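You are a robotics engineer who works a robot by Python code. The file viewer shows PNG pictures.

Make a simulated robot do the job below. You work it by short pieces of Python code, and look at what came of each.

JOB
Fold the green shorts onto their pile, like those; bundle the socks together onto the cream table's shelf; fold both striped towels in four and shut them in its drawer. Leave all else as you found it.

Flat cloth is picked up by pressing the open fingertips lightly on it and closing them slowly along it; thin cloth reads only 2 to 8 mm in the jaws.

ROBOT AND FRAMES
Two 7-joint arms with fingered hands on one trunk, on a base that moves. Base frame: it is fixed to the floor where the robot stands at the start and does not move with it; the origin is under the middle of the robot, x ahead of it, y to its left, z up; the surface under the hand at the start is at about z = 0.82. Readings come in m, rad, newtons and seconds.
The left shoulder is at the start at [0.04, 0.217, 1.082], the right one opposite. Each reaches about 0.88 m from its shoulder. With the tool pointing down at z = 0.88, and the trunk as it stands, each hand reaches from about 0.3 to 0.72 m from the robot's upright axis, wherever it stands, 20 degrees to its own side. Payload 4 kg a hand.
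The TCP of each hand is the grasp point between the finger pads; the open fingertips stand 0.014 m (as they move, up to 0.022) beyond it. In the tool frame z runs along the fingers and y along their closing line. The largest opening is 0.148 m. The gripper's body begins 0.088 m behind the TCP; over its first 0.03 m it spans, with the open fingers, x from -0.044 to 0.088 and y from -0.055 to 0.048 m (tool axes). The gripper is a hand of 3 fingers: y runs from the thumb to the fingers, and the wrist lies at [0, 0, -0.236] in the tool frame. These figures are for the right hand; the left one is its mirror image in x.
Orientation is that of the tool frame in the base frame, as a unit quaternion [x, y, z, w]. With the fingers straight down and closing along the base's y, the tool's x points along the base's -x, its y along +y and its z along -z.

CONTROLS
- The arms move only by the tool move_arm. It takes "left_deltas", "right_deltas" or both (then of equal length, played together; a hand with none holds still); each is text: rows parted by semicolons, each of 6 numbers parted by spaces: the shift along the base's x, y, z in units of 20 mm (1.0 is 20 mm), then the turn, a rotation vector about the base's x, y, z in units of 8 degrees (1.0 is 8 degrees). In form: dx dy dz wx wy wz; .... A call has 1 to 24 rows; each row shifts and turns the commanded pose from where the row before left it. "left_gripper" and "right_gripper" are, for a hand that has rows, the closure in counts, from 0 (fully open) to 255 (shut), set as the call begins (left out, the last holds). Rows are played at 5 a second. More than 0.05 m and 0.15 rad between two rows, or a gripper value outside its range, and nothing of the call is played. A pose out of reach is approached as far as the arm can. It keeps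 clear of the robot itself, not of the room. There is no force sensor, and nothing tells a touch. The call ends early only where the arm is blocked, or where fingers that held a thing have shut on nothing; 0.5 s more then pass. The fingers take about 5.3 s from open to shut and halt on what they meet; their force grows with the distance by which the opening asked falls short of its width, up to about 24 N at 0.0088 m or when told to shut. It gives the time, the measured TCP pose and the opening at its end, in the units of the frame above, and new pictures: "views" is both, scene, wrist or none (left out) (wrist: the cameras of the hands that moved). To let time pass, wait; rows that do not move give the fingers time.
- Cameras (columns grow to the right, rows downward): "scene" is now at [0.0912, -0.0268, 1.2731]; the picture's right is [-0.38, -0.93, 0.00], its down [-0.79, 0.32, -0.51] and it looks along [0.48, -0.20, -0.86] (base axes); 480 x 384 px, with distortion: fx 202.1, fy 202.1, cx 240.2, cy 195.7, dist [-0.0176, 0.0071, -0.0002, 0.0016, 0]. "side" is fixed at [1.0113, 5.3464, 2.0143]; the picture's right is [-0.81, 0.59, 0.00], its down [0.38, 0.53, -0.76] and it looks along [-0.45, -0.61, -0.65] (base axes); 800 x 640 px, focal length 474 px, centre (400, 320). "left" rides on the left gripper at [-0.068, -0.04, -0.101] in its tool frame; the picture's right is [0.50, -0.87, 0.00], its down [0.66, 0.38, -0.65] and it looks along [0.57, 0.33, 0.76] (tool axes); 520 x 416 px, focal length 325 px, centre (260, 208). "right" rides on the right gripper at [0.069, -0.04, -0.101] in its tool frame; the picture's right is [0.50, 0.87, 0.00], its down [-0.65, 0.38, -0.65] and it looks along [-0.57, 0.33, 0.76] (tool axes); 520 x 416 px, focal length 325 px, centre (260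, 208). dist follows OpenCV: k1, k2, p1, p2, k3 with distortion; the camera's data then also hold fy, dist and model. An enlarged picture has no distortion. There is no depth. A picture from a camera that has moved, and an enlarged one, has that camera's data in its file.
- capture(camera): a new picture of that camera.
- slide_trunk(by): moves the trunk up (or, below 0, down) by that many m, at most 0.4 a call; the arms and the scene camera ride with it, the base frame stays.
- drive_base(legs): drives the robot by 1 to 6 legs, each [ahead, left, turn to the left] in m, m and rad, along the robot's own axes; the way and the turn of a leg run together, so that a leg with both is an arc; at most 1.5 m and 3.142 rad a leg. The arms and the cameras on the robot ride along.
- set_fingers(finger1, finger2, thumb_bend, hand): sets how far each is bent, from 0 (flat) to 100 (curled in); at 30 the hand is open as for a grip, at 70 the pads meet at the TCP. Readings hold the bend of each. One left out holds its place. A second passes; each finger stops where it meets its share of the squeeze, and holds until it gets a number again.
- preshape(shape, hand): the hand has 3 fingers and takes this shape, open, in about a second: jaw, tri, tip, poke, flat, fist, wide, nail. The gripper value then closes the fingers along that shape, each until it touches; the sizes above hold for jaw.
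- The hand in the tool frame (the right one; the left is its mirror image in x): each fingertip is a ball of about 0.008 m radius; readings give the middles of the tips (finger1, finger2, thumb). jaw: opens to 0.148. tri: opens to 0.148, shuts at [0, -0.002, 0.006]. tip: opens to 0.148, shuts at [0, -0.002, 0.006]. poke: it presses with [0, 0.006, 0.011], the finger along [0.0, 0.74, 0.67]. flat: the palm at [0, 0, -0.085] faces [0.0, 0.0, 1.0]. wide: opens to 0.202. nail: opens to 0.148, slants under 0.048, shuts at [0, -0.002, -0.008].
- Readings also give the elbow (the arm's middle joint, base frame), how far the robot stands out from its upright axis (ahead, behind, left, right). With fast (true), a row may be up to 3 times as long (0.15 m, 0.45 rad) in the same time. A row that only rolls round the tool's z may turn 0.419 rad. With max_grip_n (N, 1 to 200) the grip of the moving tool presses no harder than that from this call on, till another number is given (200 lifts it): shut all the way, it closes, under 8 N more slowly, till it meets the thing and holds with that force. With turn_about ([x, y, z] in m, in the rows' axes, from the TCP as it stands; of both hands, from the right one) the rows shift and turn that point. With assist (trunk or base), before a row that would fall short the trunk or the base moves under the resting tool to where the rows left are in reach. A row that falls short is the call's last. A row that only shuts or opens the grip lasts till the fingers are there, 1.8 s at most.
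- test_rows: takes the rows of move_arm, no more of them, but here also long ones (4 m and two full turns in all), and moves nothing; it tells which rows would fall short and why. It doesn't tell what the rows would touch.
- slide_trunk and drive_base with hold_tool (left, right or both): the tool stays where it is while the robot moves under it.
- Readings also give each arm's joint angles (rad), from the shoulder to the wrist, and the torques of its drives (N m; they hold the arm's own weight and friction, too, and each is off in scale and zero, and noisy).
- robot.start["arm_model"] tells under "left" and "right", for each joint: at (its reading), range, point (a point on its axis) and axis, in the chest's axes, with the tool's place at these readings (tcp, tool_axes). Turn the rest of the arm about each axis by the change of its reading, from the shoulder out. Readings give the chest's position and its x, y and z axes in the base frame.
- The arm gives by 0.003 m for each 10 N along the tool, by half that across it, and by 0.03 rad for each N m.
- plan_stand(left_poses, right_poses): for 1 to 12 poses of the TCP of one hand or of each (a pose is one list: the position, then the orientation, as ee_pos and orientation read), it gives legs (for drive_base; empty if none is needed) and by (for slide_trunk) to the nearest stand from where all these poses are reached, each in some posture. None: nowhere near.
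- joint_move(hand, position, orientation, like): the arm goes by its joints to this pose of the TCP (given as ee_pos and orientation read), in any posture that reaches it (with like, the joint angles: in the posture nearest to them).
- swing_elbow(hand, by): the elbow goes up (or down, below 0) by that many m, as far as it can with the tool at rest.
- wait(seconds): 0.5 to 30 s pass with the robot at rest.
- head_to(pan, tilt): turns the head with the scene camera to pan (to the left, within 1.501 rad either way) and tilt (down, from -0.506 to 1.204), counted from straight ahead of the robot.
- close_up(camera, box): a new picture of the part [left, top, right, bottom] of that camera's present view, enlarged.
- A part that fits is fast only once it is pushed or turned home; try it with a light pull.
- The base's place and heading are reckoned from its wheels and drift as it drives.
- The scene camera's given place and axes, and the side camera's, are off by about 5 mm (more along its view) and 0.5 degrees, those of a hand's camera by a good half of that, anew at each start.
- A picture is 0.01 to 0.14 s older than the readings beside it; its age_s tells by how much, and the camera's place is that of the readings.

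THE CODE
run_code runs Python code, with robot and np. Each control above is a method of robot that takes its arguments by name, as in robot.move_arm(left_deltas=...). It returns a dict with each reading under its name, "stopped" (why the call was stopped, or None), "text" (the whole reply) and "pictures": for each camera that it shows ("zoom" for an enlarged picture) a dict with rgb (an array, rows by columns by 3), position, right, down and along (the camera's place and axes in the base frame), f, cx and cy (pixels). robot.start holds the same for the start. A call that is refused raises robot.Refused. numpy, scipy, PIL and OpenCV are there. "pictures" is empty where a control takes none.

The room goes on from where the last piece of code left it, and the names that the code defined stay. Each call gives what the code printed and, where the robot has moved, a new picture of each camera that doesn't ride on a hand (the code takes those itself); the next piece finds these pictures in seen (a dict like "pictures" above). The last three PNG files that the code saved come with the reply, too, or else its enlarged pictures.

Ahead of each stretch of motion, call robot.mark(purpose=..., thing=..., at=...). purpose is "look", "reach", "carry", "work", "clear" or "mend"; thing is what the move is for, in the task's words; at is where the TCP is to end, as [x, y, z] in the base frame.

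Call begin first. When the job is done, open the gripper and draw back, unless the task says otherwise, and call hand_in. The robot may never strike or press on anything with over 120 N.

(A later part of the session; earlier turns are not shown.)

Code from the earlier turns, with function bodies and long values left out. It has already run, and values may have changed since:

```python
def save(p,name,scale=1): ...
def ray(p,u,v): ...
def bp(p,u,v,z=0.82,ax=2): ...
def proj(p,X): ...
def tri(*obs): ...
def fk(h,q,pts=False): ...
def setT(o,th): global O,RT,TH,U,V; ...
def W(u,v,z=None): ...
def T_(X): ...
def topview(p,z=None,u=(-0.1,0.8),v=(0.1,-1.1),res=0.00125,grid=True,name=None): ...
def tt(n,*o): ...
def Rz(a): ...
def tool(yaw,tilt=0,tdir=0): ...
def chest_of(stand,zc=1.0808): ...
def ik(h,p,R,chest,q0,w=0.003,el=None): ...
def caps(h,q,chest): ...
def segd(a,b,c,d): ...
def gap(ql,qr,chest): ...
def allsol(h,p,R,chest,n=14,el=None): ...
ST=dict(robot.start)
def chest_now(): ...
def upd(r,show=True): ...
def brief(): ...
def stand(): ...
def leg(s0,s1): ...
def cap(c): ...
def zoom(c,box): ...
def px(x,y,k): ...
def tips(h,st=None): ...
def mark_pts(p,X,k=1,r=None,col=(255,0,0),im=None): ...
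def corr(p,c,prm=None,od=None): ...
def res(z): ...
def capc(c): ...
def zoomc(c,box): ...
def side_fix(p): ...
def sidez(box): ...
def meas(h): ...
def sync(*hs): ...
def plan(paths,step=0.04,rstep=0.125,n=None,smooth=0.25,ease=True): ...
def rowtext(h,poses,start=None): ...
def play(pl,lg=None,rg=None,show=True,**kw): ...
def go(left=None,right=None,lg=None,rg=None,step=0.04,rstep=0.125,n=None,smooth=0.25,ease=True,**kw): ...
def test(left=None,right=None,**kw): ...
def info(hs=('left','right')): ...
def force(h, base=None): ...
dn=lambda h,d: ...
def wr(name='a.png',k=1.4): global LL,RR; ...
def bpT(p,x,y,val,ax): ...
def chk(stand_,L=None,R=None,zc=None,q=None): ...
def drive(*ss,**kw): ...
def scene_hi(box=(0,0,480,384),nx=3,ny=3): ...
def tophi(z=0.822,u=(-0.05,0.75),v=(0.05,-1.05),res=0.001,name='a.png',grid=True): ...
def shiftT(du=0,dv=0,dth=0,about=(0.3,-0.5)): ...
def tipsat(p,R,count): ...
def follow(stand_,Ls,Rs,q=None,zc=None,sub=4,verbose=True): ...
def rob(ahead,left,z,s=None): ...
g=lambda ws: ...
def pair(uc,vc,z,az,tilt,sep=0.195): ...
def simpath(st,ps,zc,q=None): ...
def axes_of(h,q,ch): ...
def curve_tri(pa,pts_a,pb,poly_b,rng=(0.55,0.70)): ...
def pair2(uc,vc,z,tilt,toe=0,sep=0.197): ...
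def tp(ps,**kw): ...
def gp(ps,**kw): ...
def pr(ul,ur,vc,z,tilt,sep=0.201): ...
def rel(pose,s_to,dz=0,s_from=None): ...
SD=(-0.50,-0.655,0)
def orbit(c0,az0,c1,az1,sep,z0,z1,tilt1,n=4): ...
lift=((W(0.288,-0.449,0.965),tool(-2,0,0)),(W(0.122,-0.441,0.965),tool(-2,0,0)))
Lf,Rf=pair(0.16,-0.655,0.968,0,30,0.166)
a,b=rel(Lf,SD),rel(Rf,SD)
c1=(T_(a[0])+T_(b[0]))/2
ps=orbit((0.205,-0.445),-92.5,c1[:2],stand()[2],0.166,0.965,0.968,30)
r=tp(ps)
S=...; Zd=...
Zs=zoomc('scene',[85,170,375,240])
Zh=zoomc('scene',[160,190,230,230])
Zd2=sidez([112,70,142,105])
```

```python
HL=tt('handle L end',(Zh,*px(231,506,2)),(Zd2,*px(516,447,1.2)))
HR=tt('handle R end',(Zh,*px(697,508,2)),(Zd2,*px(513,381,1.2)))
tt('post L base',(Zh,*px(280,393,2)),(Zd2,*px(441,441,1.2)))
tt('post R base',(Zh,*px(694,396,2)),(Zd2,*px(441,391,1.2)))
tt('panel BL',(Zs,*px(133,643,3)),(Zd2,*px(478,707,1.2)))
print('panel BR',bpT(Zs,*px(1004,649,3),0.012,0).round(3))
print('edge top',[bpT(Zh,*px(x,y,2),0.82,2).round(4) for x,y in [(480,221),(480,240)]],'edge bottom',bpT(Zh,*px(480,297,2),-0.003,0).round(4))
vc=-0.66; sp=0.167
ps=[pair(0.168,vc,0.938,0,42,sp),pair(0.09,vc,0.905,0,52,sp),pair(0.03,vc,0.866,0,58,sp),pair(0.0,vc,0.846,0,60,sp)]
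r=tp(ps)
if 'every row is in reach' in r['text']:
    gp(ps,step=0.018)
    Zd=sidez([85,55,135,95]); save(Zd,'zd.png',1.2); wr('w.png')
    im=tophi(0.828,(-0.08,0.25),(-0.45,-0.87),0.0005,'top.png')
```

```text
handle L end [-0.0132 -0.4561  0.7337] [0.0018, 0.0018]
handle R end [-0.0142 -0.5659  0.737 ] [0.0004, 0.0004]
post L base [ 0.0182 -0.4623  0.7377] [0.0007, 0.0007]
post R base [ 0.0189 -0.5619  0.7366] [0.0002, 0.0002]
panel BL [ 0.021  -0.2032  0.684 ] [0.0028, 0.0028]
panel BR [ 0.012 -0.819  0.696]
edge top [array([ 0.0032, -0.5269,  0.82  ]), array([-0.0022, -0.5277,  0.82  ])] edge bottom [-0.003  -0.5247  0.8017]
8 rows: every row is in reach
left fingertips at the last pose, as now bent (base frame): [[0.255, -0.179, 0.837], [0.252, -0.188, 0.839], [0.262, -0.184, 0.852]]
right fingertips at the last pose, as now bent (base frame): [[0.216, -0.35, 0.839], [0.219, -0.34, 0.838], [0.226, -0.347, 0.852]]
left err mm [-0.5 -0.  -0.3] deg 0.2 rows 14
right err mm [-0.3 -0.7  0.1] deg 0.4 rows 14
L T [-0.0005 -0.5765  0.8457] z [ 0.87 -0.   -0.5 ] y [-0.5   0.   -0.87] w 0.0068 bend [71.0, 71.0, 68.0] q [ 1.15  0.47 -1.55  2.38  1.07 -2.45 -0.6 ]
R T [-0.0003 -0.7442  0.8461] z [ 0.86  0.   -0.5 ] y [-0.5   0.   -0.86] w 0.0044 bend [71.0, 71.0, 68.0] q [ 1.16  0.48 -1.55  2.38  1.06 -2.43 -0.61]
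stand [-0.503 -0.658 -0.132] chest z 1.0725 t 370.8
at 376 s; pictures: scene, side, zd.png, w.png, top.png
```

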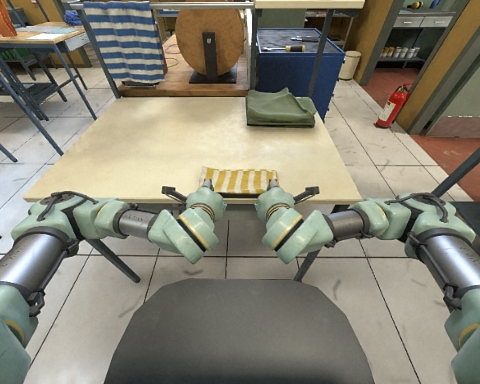

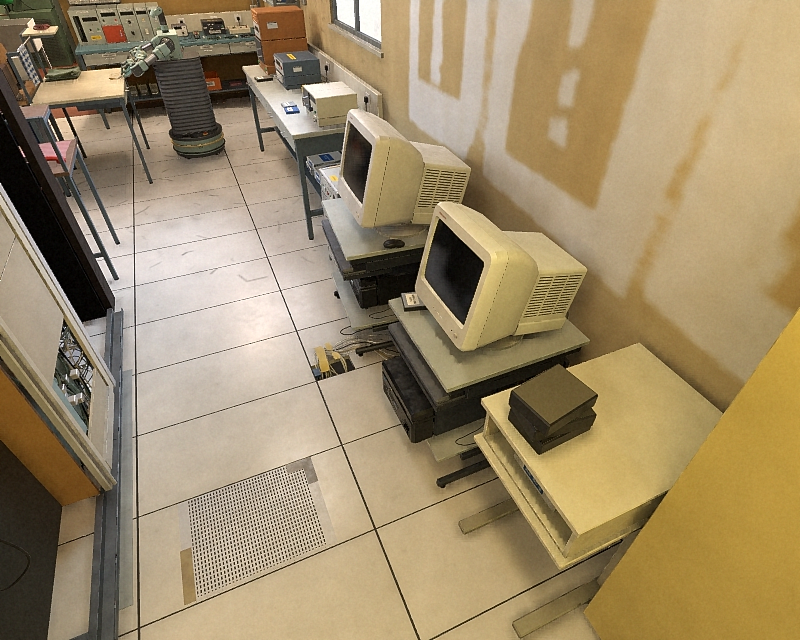

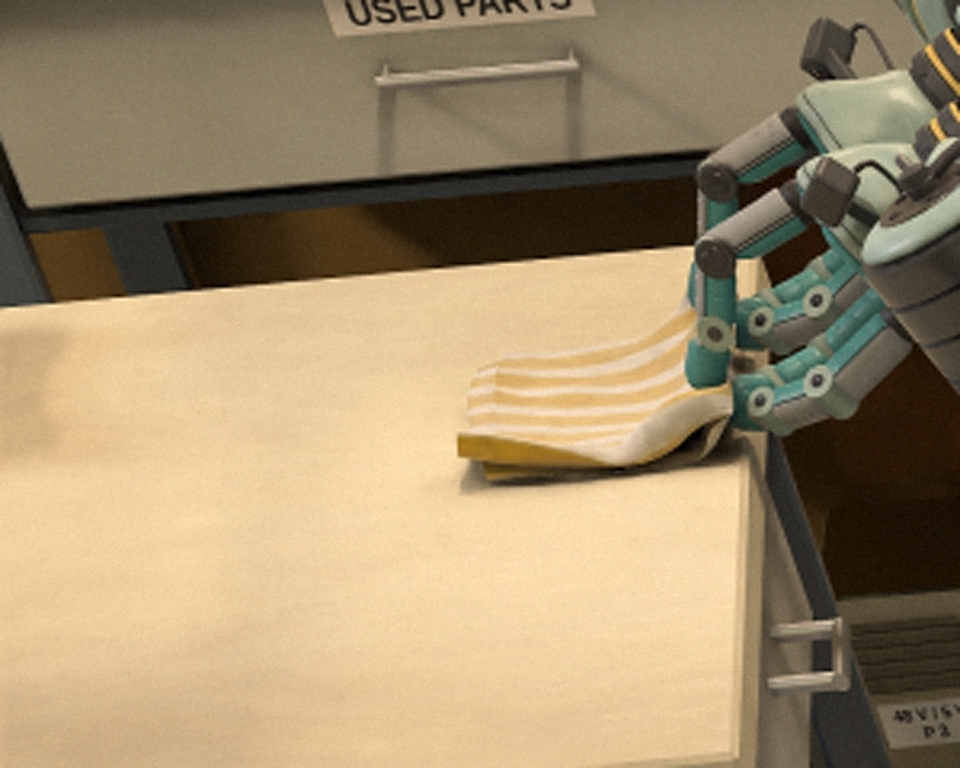

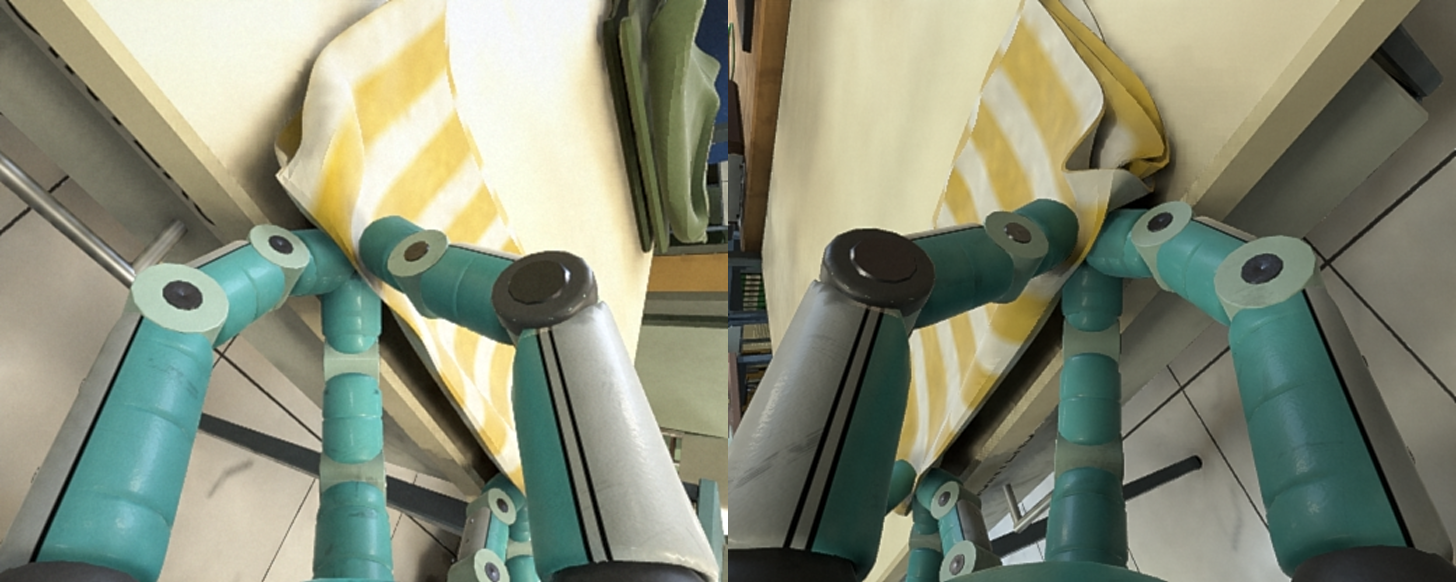

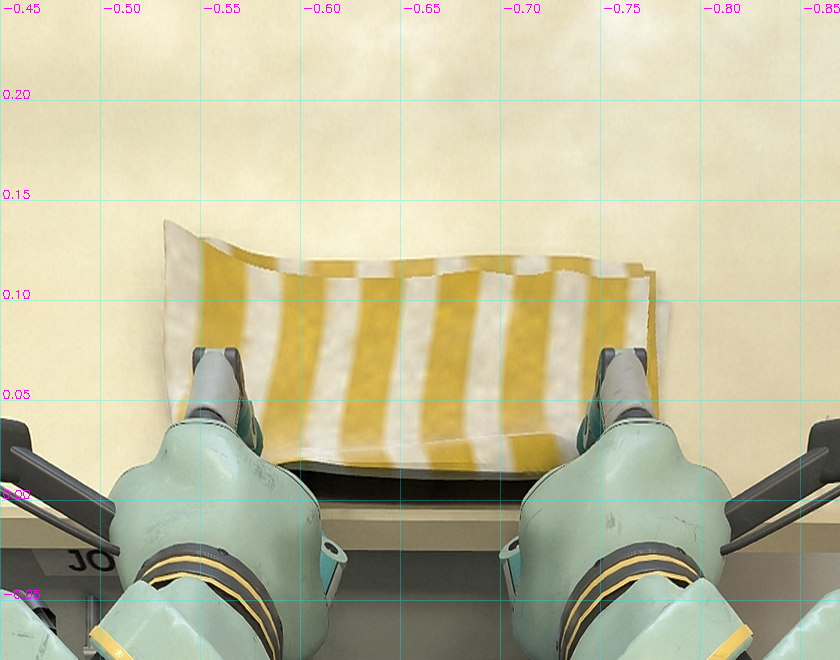

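```python
ps=[pair(-0.018,vc,0.843,0,60,sp),pair(-0.022,vc,0.830,0,60,sp)]
r=tp(ps)
if 'every row is in reach' in r['text']:
    gp(ps,step=0.012)
    robot.mark(purpose='clear',thing='yellow striped towel',at=W(-0.05,-0.577,0.90).tolist())
    for h in ('left','right'): upd(robot.set_fingers(finger1=66,finger2=66,thumb_bend=52,hand=h),show=False)
    Zd=sidez([85,55,135,95]); save(Zd,'zd.png',1.2); wr('w.png')
    im=tophi(0.828,(-0.08,0.25),(-0.45,-0.87),0.0005,'top.png')
    tp([pair(-0.05,vc,0.828,0,52,sp),pair(-0.055,vc,0.90,0,50,sp),pair(0.05,vc,0.98,0,70,0.19)])
```

```text
1 rows: every row is in reach
left fingertips at the last pose, as now bent (base frame): [[0.234, -0.174, 0.822], [0.23, -0.183, 0.824], [0.242, -0.18, 0.835]]
right fingertips at the last pose, as now bent (base frame): [[0.194, -0.347, 0.824], [0.197, -0.336, 0.822], [0.205, -0.343, 0.835]]
left err mm [-0.3 -0.4  0.3] deg 0.0 rows 4
right err mm [-0.4 -0.4 -0.1] deg 0.4 rows 4
L T [-0.0223 -0.5769  0.8303] z [ 0.87 -0.   -0.5 ] y [-0.5   0.   -0.87] w 0.0068 bend [71.0, 71.0, 68.0] q [ 1.08  0.46 -1.56  2.42  1.07 -2.57 -0.53]
R T [-0.0224 -0.7439  0.8299] z [ 0.86  0.   -0.5 ] y [-0.5   0.   -0.86] w 0.0044 bend [71.0, 71.0, 68.0] q [ 1.09  0.47 -1.57  2.42  1.05 -2.53 -0.54]
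stand [-0.503 -0.658 -0.132] chest z 1.0726 t 381.5
8 rows: left hand would fall short: row 3 (row 3: joint 4 at its end (1 is at the shoulder); short by 0.009 m and 0.0 rad; another posture of the arm reaches the last pose; with assist the robot looks for a place from which the rows are in reach)
right hand would fall short: row 3 (row 3: joint 4 at its end (1 is at the shoulder); short by 0.009 m and 0.0 rad; another posture of the arm reaches the last pose; with assist the robot looks for a place from which the rows are in reach)
left fingertips at the last pose, as now bent (base frame): [[0.31, -0.17, 0.97], [0.303, -0.195, 0.97], [0.324, -0.187,
at 384 s; pictures: scene, side, zd.png, w.png, top.png
```

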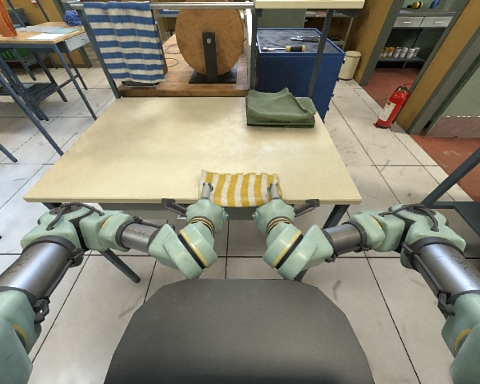

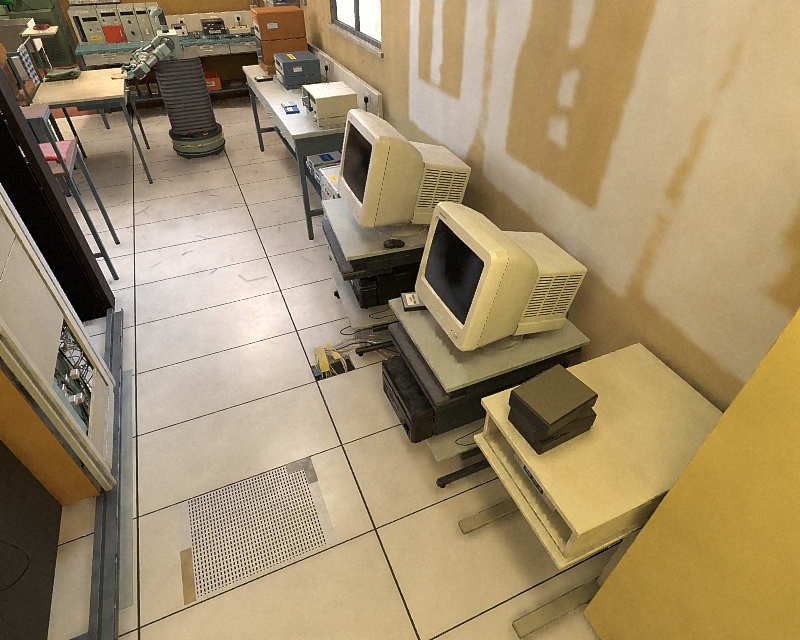

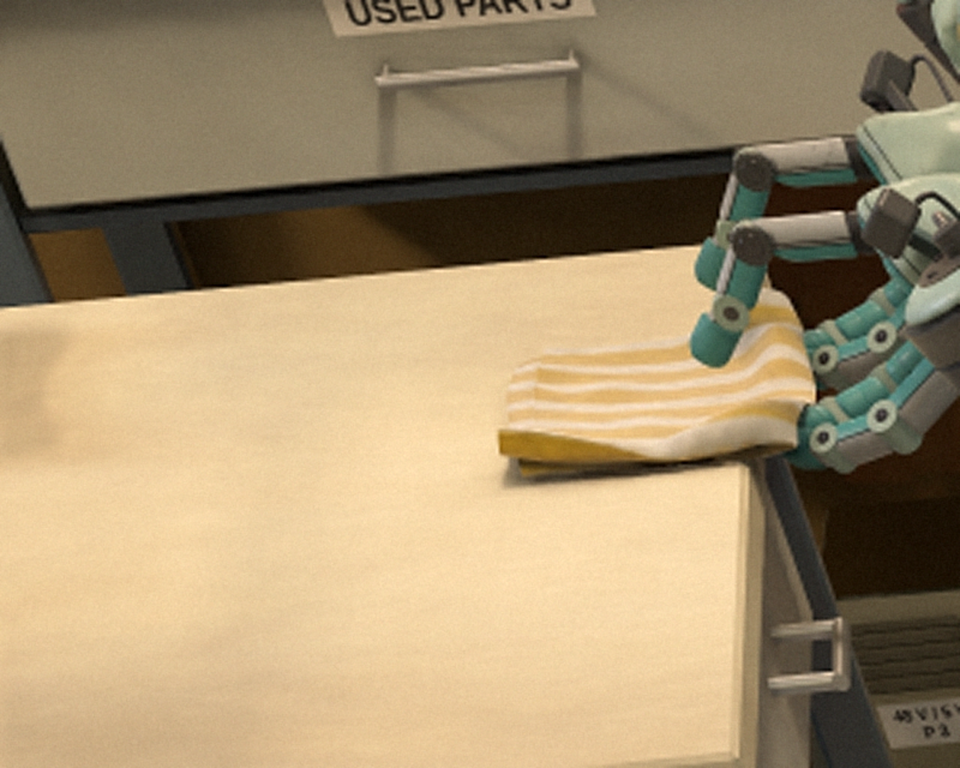

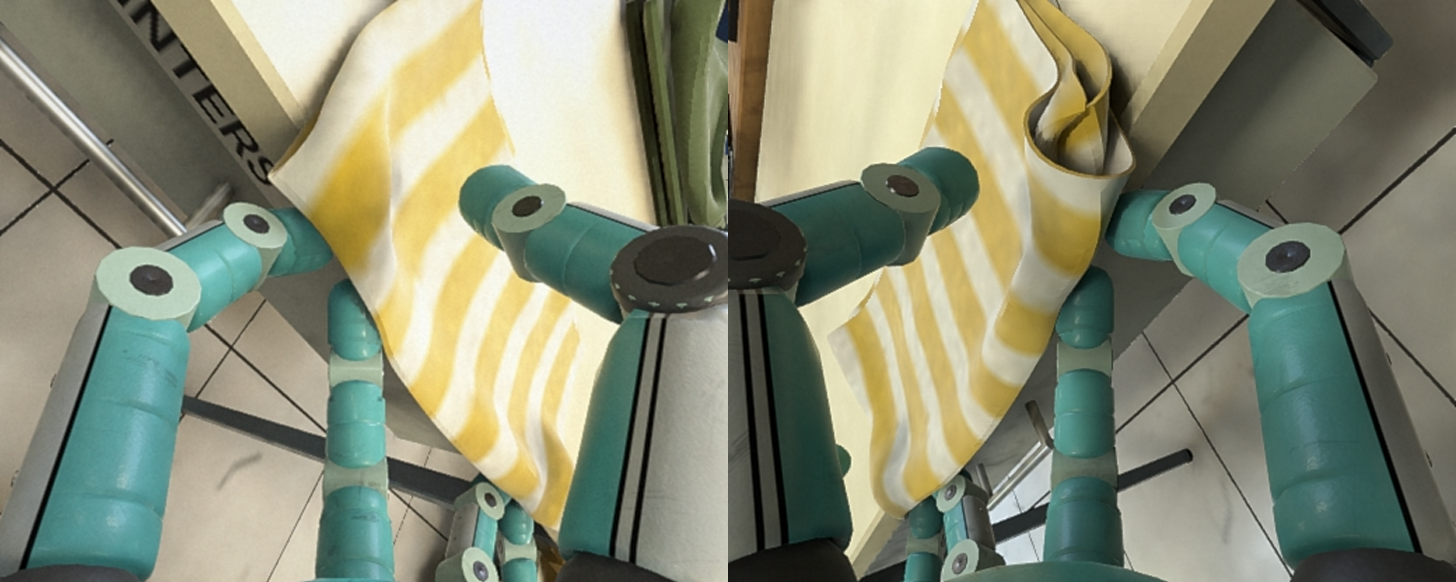

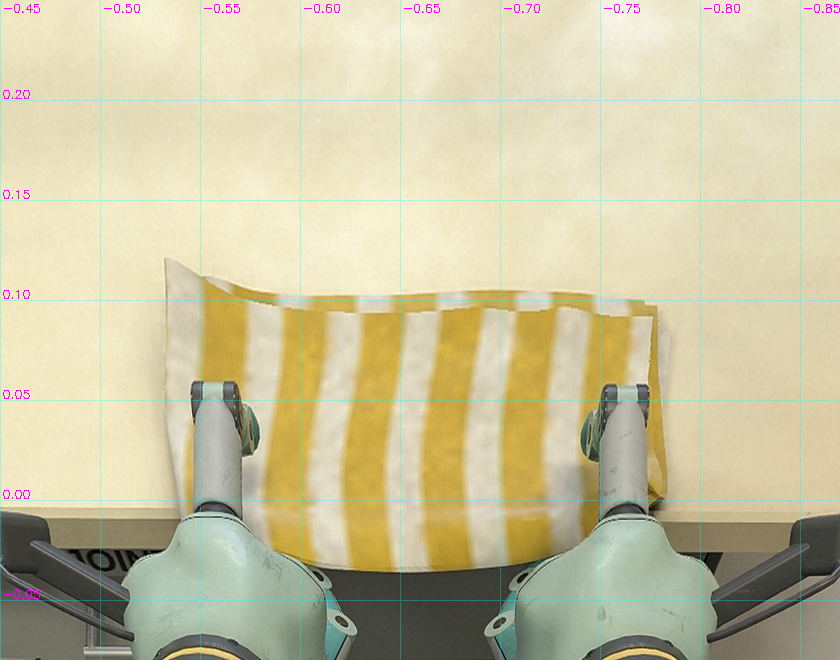

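```python
Zb=zoomc('scene',[75,0,185,88]); save(Zb,'zb.png',2)
Zb2=sidez([10,40,60,95]); save(Zb2,'zb2.png',1.2)
for ps in ([pair(-0.04,vc,0.818,0,54,sp),pair(-0.058,vc,0.825,0,47,sp),pair(-0.055,vc,0.87,0,42,sp),pair(0.02,vc,0.94,0,50,sp),pair(0.30,vc,1.05,0,93,0.195)],):
    r=tp(ps)
```

```text
14 rows: every row is in reach
left fingertips at the last pose, as now bent (base frame): [[0.558, -0.224, 1.042], [0.551, -0.249, 1.042], [0.552, -0.236, 1.091]]
right fingertips at the last pose, as now bent (base frame): [[0.508, -0.44, 1.042], [0.514, -0.414, 1.042], [0.509, -0.426, 1.091]]
at 384 s; pictures: scene, side, zb.png, zb2.png
```

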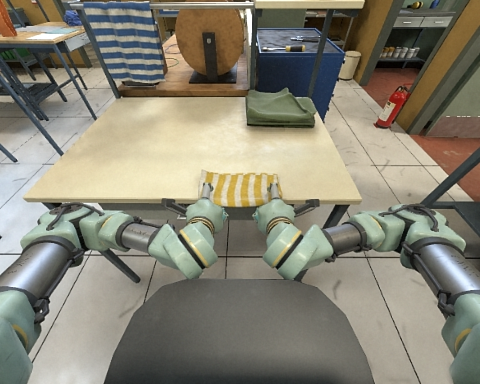

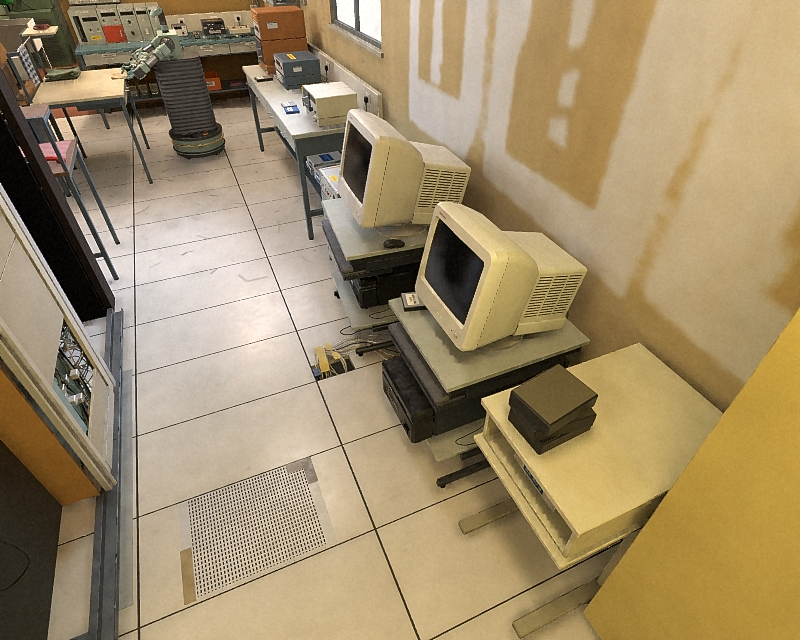

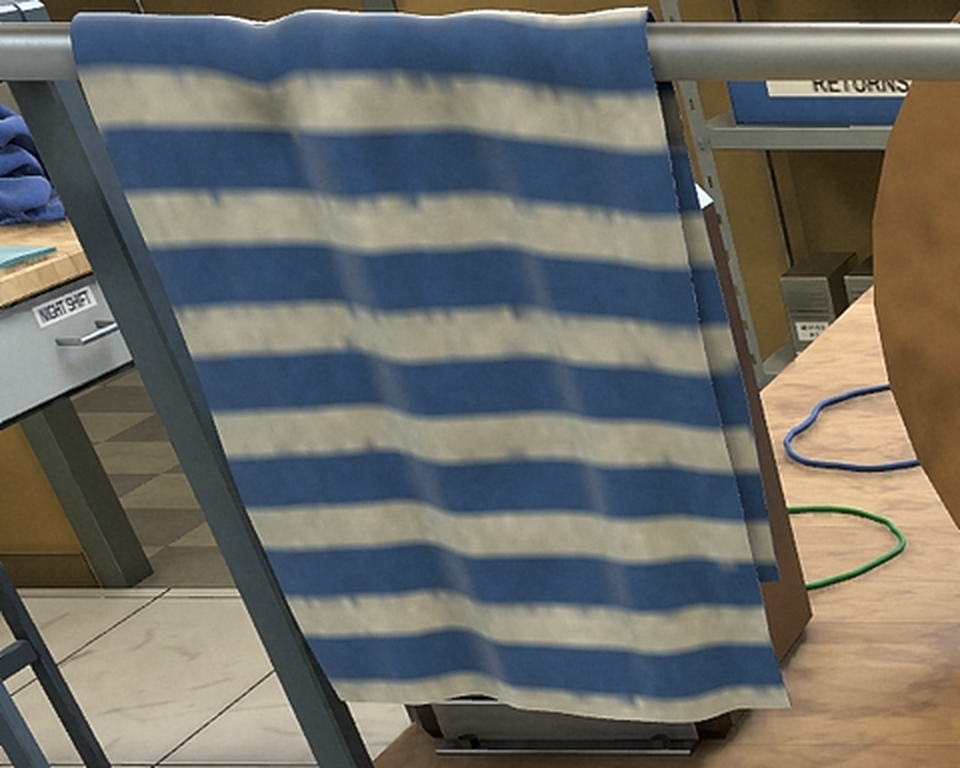

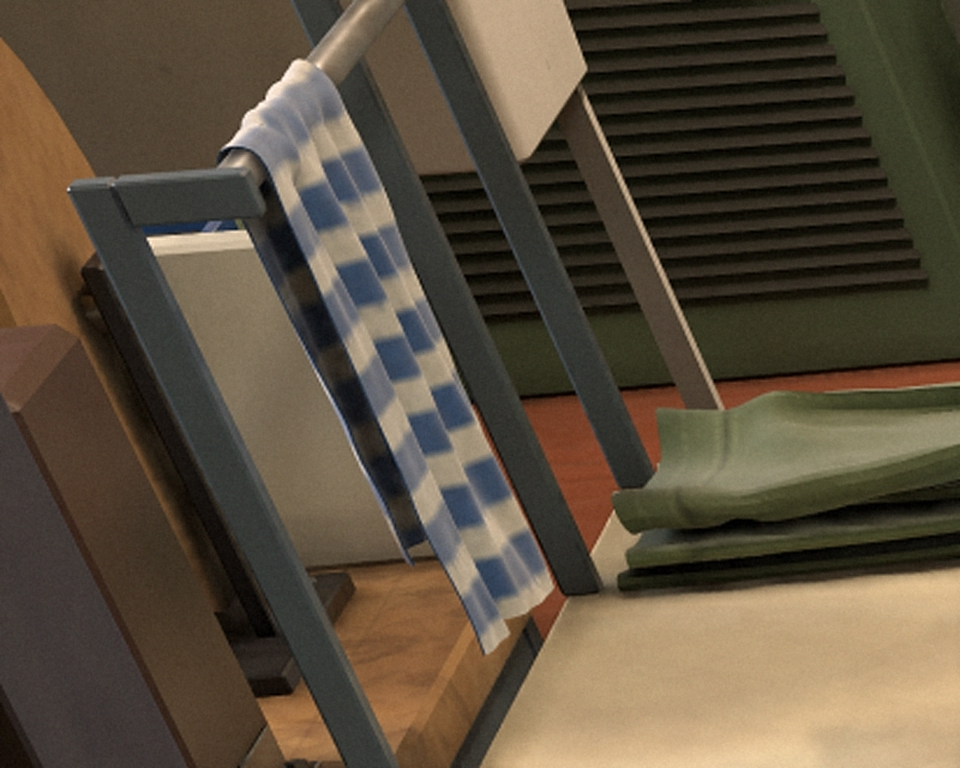

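```python
bL=tt('blue L',(Zb,*px(340,700,2)),(Zb2,*px(486,654,1.2)))
bR=tt('blue R',(Zb,*px(791,707,2)),(Zb2,*px(549,575,1.2)))
for h in ('left','right'): upd(robot.set_fingers(finger1=67,finger2=67,thumb_bend=0,hand=h),show=False)
gp([pair(-0.04,vc,0.818,0,54,sp),pair(-0.06,vc,0.825,0,47,sp),pair(-0.055,vc,0.875,0,42,sp),pair(0.02,vc,0.945,0,50,sp),pair(0.29,-0.658,1.04,0,93,0.195)],smooth=0.15)
im=tophi(0.828,(-0.08,0.25),(-0.45,-0.87),0.0005,'top.png')
Zd=sidez([85,55,135,95]); save(Zd,'zd.png',1.2)
print({k:T_(v).round(3) for k,v in ST.items() if 'elbow' in k})
```

```text
blue L [ 0.6262 -0.0702  0.9264] [0.0017, 0.0017]
blue R [ 0.6278 -0.3098  0.9183] [0.0055, 0.0055]
left err mm [0.1 0.  0.3] deg 0.3 rows 14
right err mm [-0.6 -0.1  0.2] deg 0.3 rows 14
L T [ 0.2901 -0.5605  1.0403] z [1.   0.   0.05] y [ 0.05  0.01 -1.  ] w 0.1125 bend [67.0, 67.0, 14.0] q [ 1.39  0.38 -1.4   1.44  0.14 -1.23 -1.3 ]
R T [ 0.2894 -0.7556  1.0402] z [1.   0.   0.05] y [ 0.05 -0.   -1.  ] w 0.1125 bend [67.0, 67.0, 10.0] q [ 1.38  0.36 -1.37  1.44  0.13 -1.21 -1.32]
stand [-0.503 -0.658 -0.132] chest z 1.0715 t 390.3
{'left_elbow': array([-0.116, -0.336,  1.015]), 'right_elbow': array([-0.118, -0.98 ,  1.01 ])}
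at 390 s; pictures: scene, side, top.png, zd.png
```

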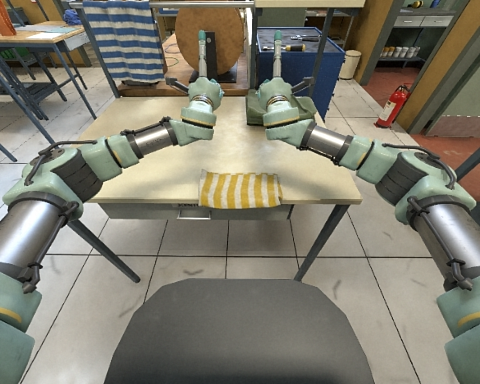

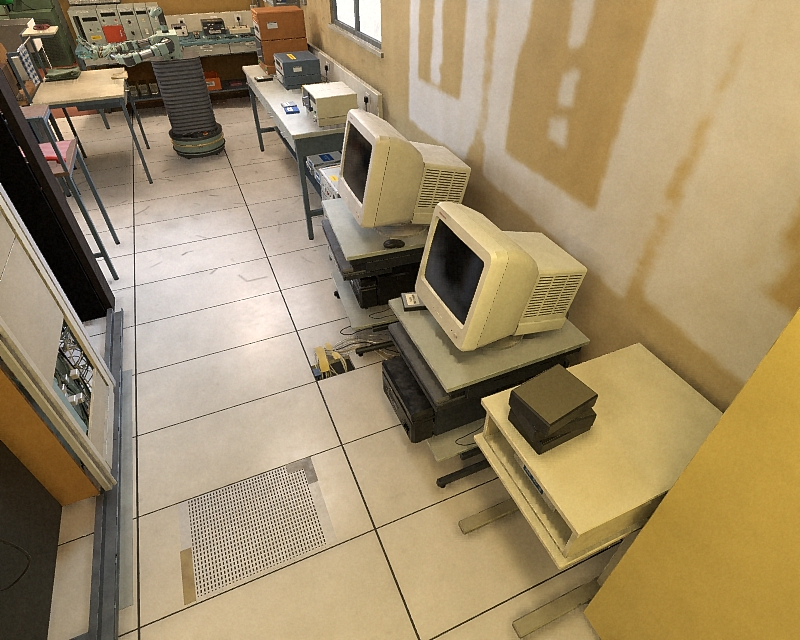

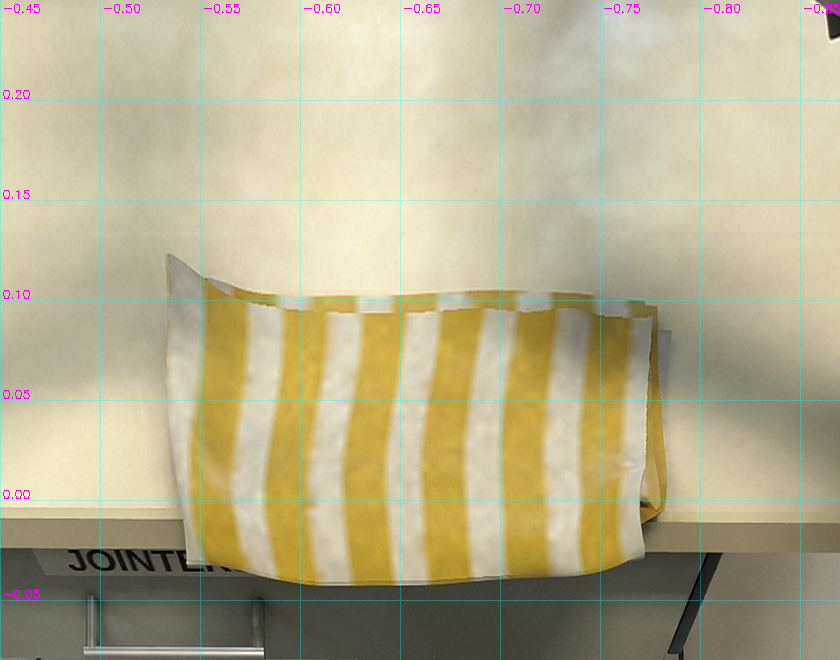

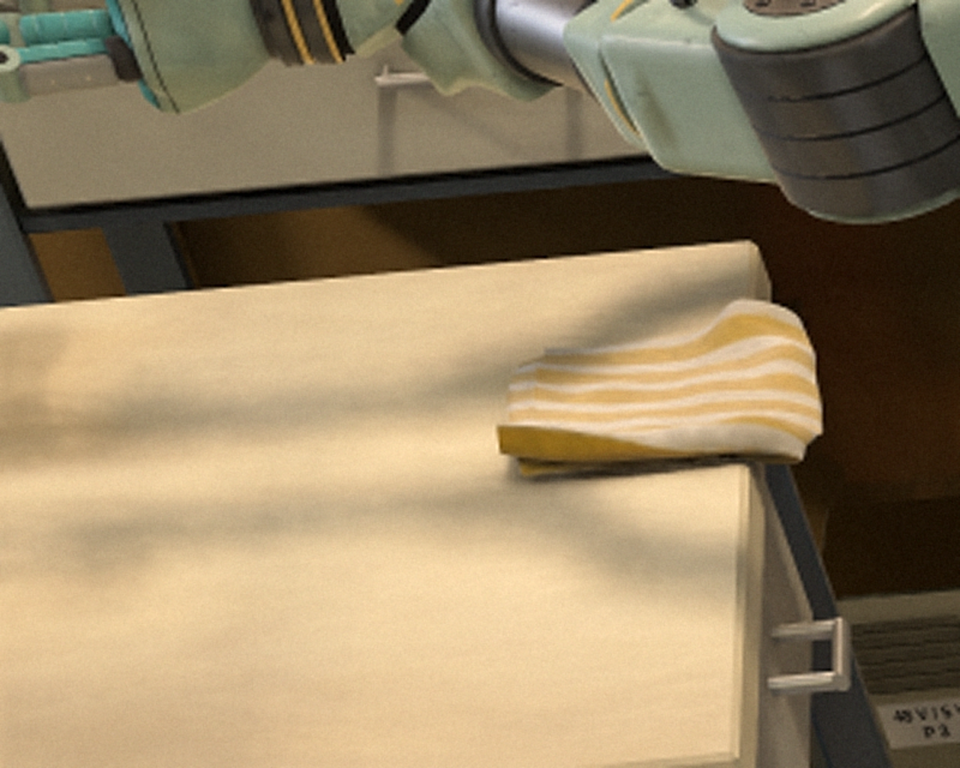

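```python
robot.mark(purpose='reach',thing='blue striped towel',at=W(0.645,-0.095,0.945).tolist())
drive((-0.252,-0.19,0))
upd(robot.head_to(pan=0,tilt=0.6),show=False)
S=capc('scene'); save(S,'s.png',2); wr('w.png')
print({k:T_(v).round(3) for k,v in ST.items() if 'elbow' in k}); info()
Zb2=sidez([10,40,60,95]); save(Zb2,'zb2.png',1.2)
```

```text
L T [ 0.5426 -0.1044  1.0397] z [ 1.   -0.    0.05] y [ 0.05  0.   -1.  ] w 0.1129 bend [67.0, 67.0, 12.0] q [ 1.39  0.38 -1.4   1.44  0.14 -1.23 -1.29]
R T [ 0.5416 -0.2991  1.0397] z [1.   0.   0.05] y [ 0.05 -0.   -1.  ] w 0.1125 bend [67.0, 67.0, 12.0] q [ 1.37  0.36 -1.37  1.44  0.13 -1.21 -1.32]
stand [-0.247 -0.2   -0.59 ] chest z 1.0715 t 394.2
{'left_elbow': array([0.137, 0.121, 1.015]), 'right_elbow': array([ 0.134, -0.523,  1.009])}
left tips [[0.5499, -0.0926, 1.0335], [0.5489, -0.1165, 1.0325], [0.518, -0.1049, 1.1567]] tq [25.45, 1.93, 6.39, 0.55, -0.95, -0.16, 0.1] loc [[-0.0118, 0.0067, 0.0069], [0.0121, 0.0076, 0.0059], [0.0001, -0.118, -0.0185]]
right tips [[0.5474, -0.3119, 1.0326], [0.5486, -0.2887, 1.0327], [0.5166, -0.2991, 1.1573]] tq [21.74, -1.13, 6.91, 0.63, -0.92, -0.29, 0.03] loc [[0.0127, 0.0073, 0.0053], [-0.0105, 0.0072, 0.0065], [0.0, -0.1188, -0.019]]
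at 395 s; pictures: scene, side, s.png, w.png, zb2.png
```

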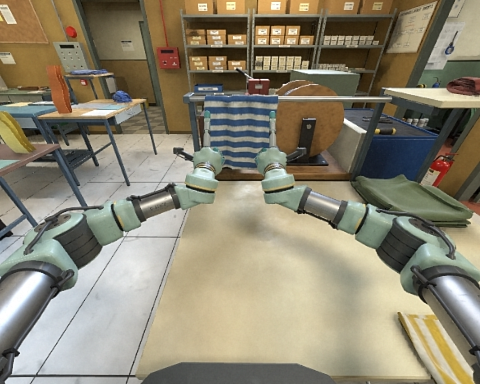

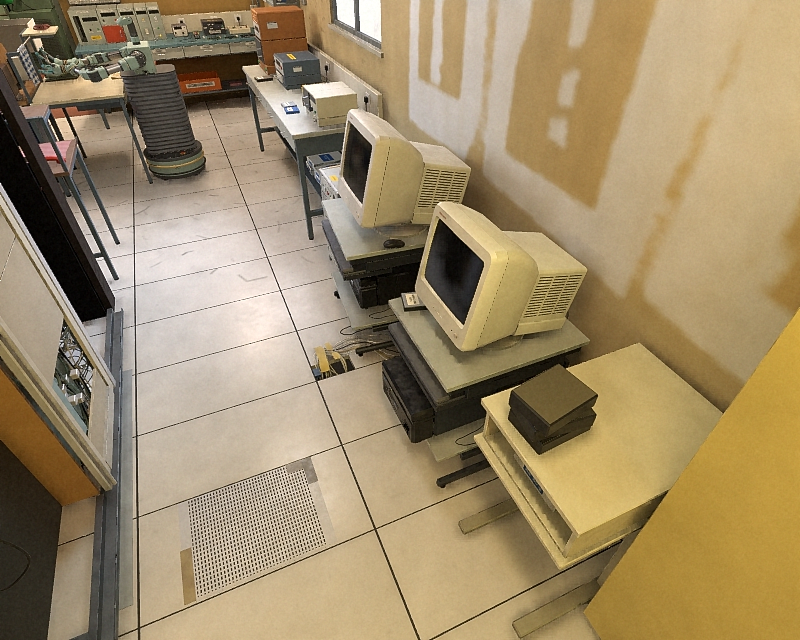

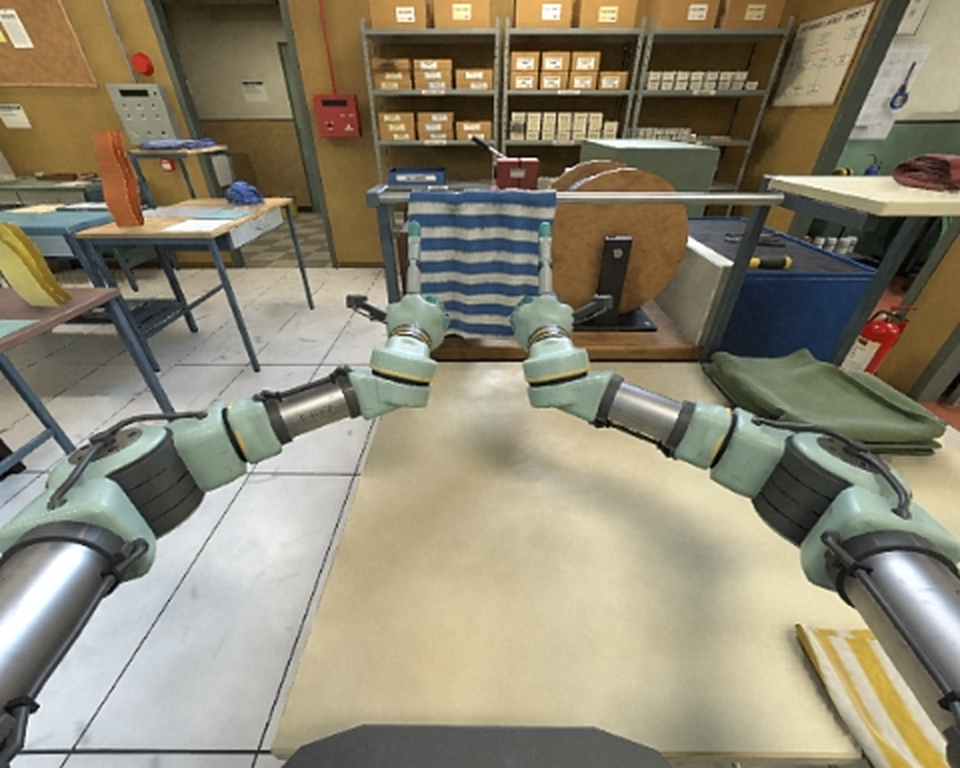

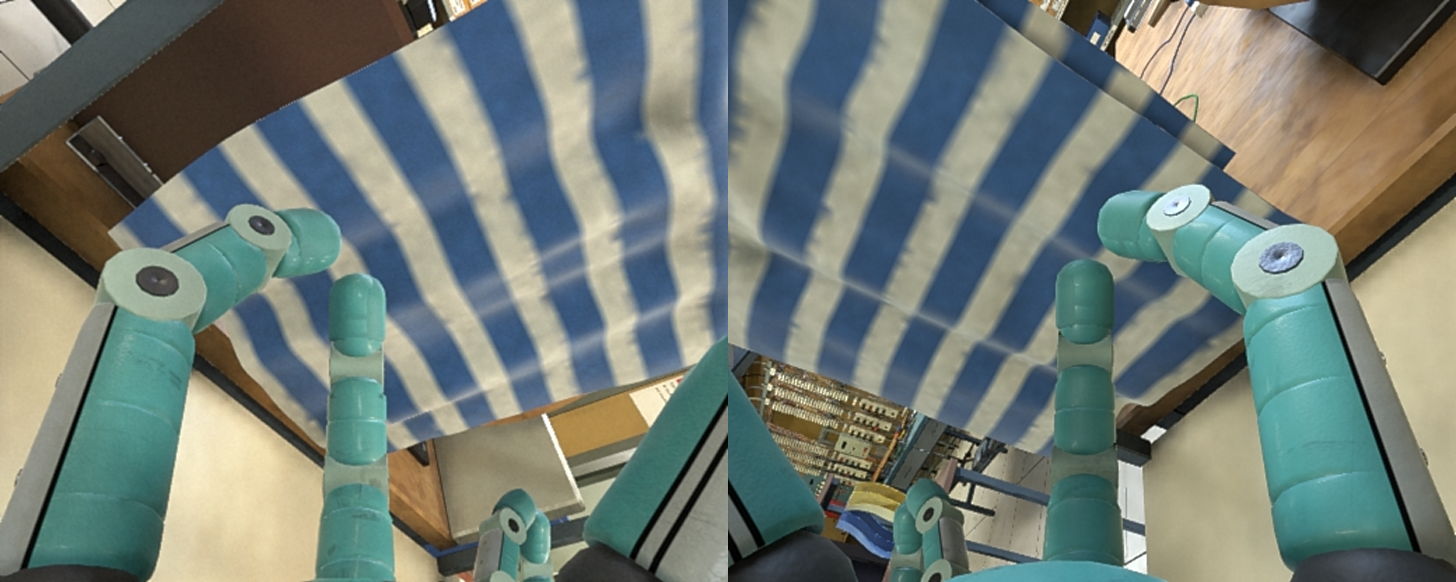

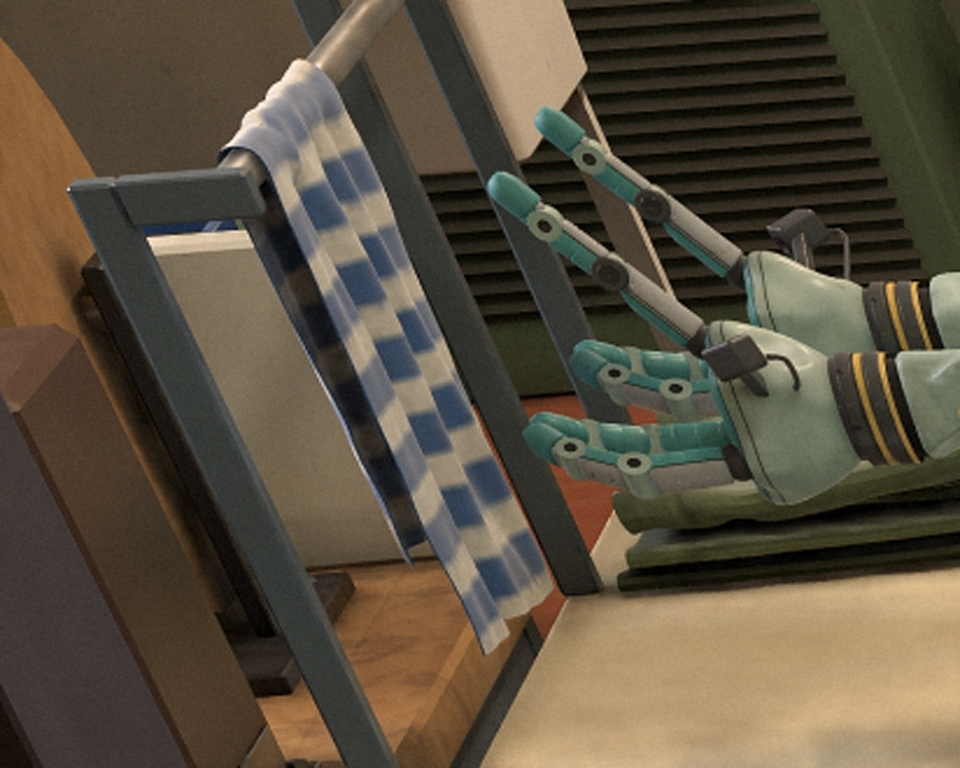

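```python
LL0,RR0=LL,RR
upd(robot.slide_trunk(by=-0.095)); sync()
print({k:T_(v).round(3) for k,v in ST.items() if 'elbow' in k})
wr('w.png'); Zt=zoomc('scene',[195,90,295,190]); save(Zt,'zt.png',2.2)
```

```text
L T [ 0.5419 -0.1042  0.9455] z [1.   0.   0.05] y [ 0.05  0.   -1.  ] w 0.1129 bend [67.0, 67.0, 12.0] q [ 1.39  0.38 -1.4   1.44  0.14 -1.23 -1.29]
R T [ 0.5409 -0.2989  0.9457] z [1.   0.   0.05] y [ 0.05 -0.   -1.  ] w 0.1112 bend [67.0, 67.0, 11.0] q [ 1.37  0.36 -1.37  1.44  0.12 -1.21 -1.32]
stand [-0.247 -0.2   -0.59 ] chest z 0.977 t 397.2
{'left_elbow': array([0.137, 0.121, 0.92 ]), 'right_elbow': array([ 0.134, -0.523,  0.914])}
at 397 s; pictures: scene, side, w.png, zt.png
```

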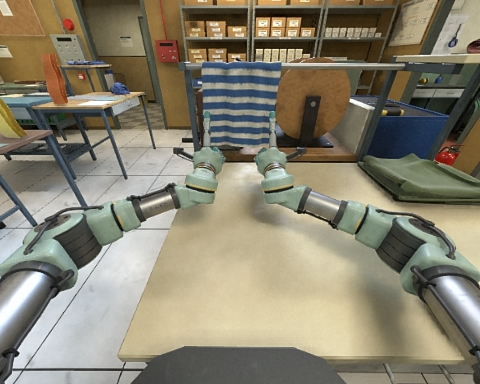

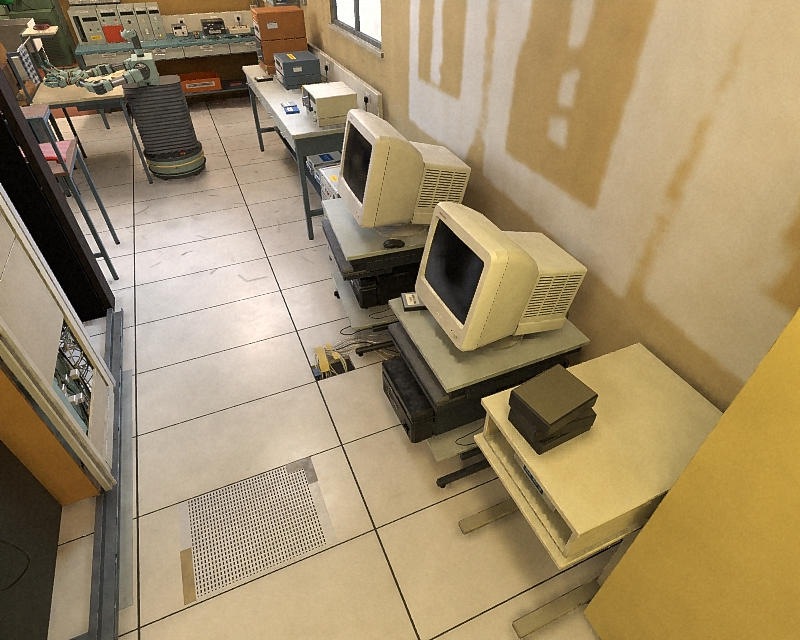

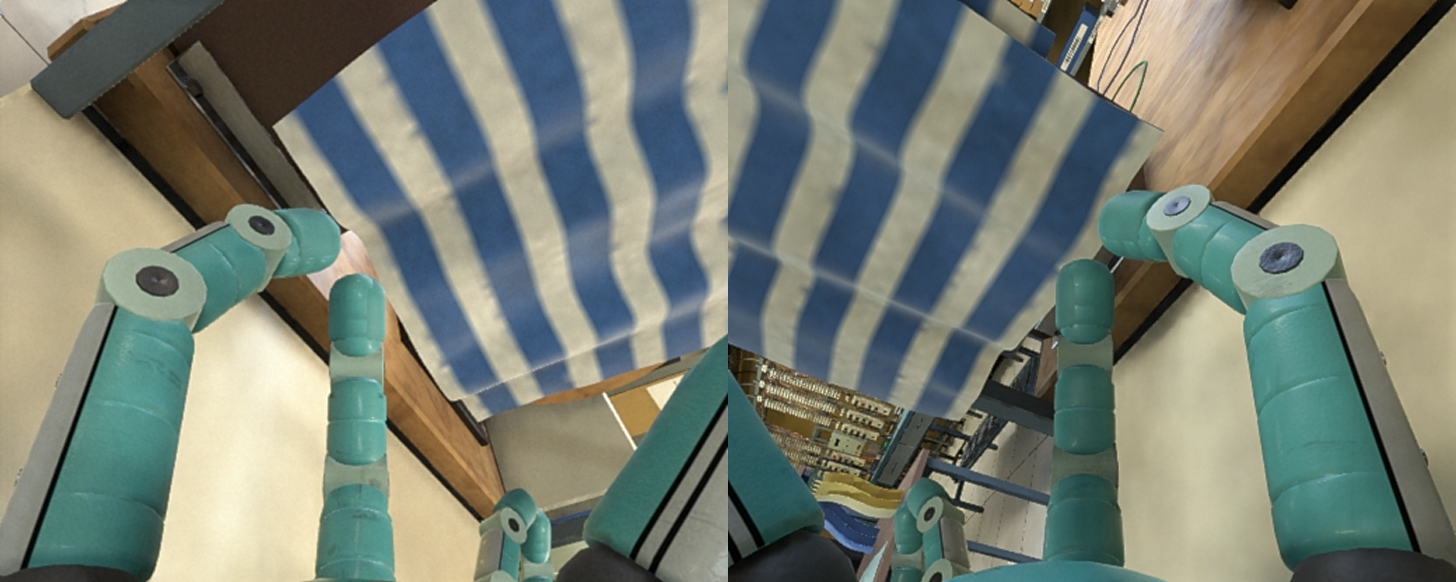

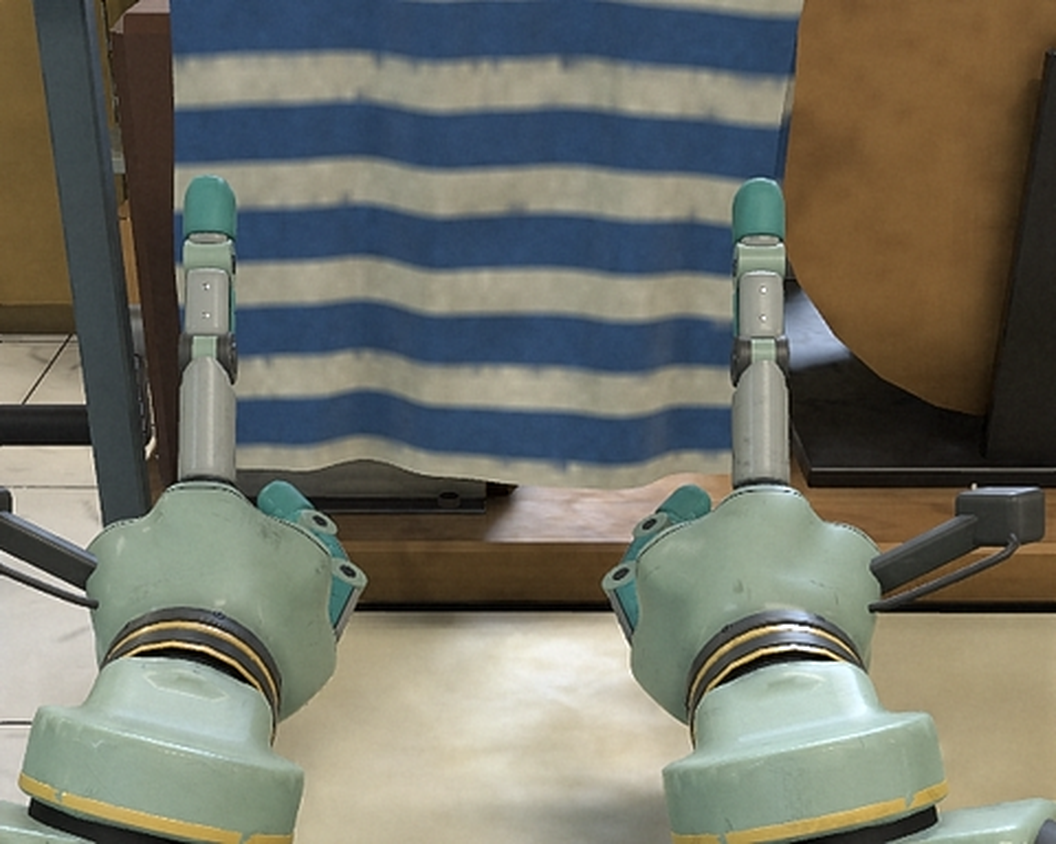

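```python
cL=tt('L',(LL,*px(273,126,1.4)),(LL0,*px(108,231,1.4)),(RR,*px(960-728,419,1.4)))
cR=tt('R',(RR,*px(1164-728,132,1.4)),(LL,*px(480,421,1.4)))
tt('R with side',(RR,*px(1164-728,132,1.4)),(Zb2,*px(549,575,1.2)))
curve_tri(Zt,[px(x,y,2.2) for x,y in [(245,470),(280,470),(320,468),(360,459)]],LL,[px(x,y,1.4) for x,y in [(273,126),(300,178),(335,220),(357,236),(380,290),(410,350),(445,398)]]);
print()
curve_tri(Zt,[px(x,y,2.2) for x,y in [(725,473),(690,472),(660,478),(620,488)]],RR,[px(x-728,y,1.4) for x,y in [(1164,132),(1130,185),(1100,245),(1056,300),(1015,348)]]);
S=capc('scene'); print('FL',T_(bp(S,119,355,0.82)).round(3))
```

```text
L [ 0.6256 -0.0799  0.9268] [0.0005, 0.0009, 0.0006]
R [ 0.6282 -0.3207  0.9228] [0.0004, 0.0004]
R with side [ 0.6294 -0.3192  0.9164] [0.0054, 0.0054]
[ 0.621 -0.093  0.925] 0.1
[ 0.581 -0.114  0.94 ] 0.0
[ 0.669 -0.122  0.909] 0.0
[ 0.63  -0.144  0.927] 0.3

[ 0.624 -0.31   0.923] 0.2
[ 0.634 -0.295  0.92 ] 0.0
[ 0.625 -0.281  0.92 ] 0.2
[ 0.583 -0.259  0.932] 0.1
FL [-0.001 -0.015  0.82 ]
at 397 s; pictures: none, as the robot has not moved
```

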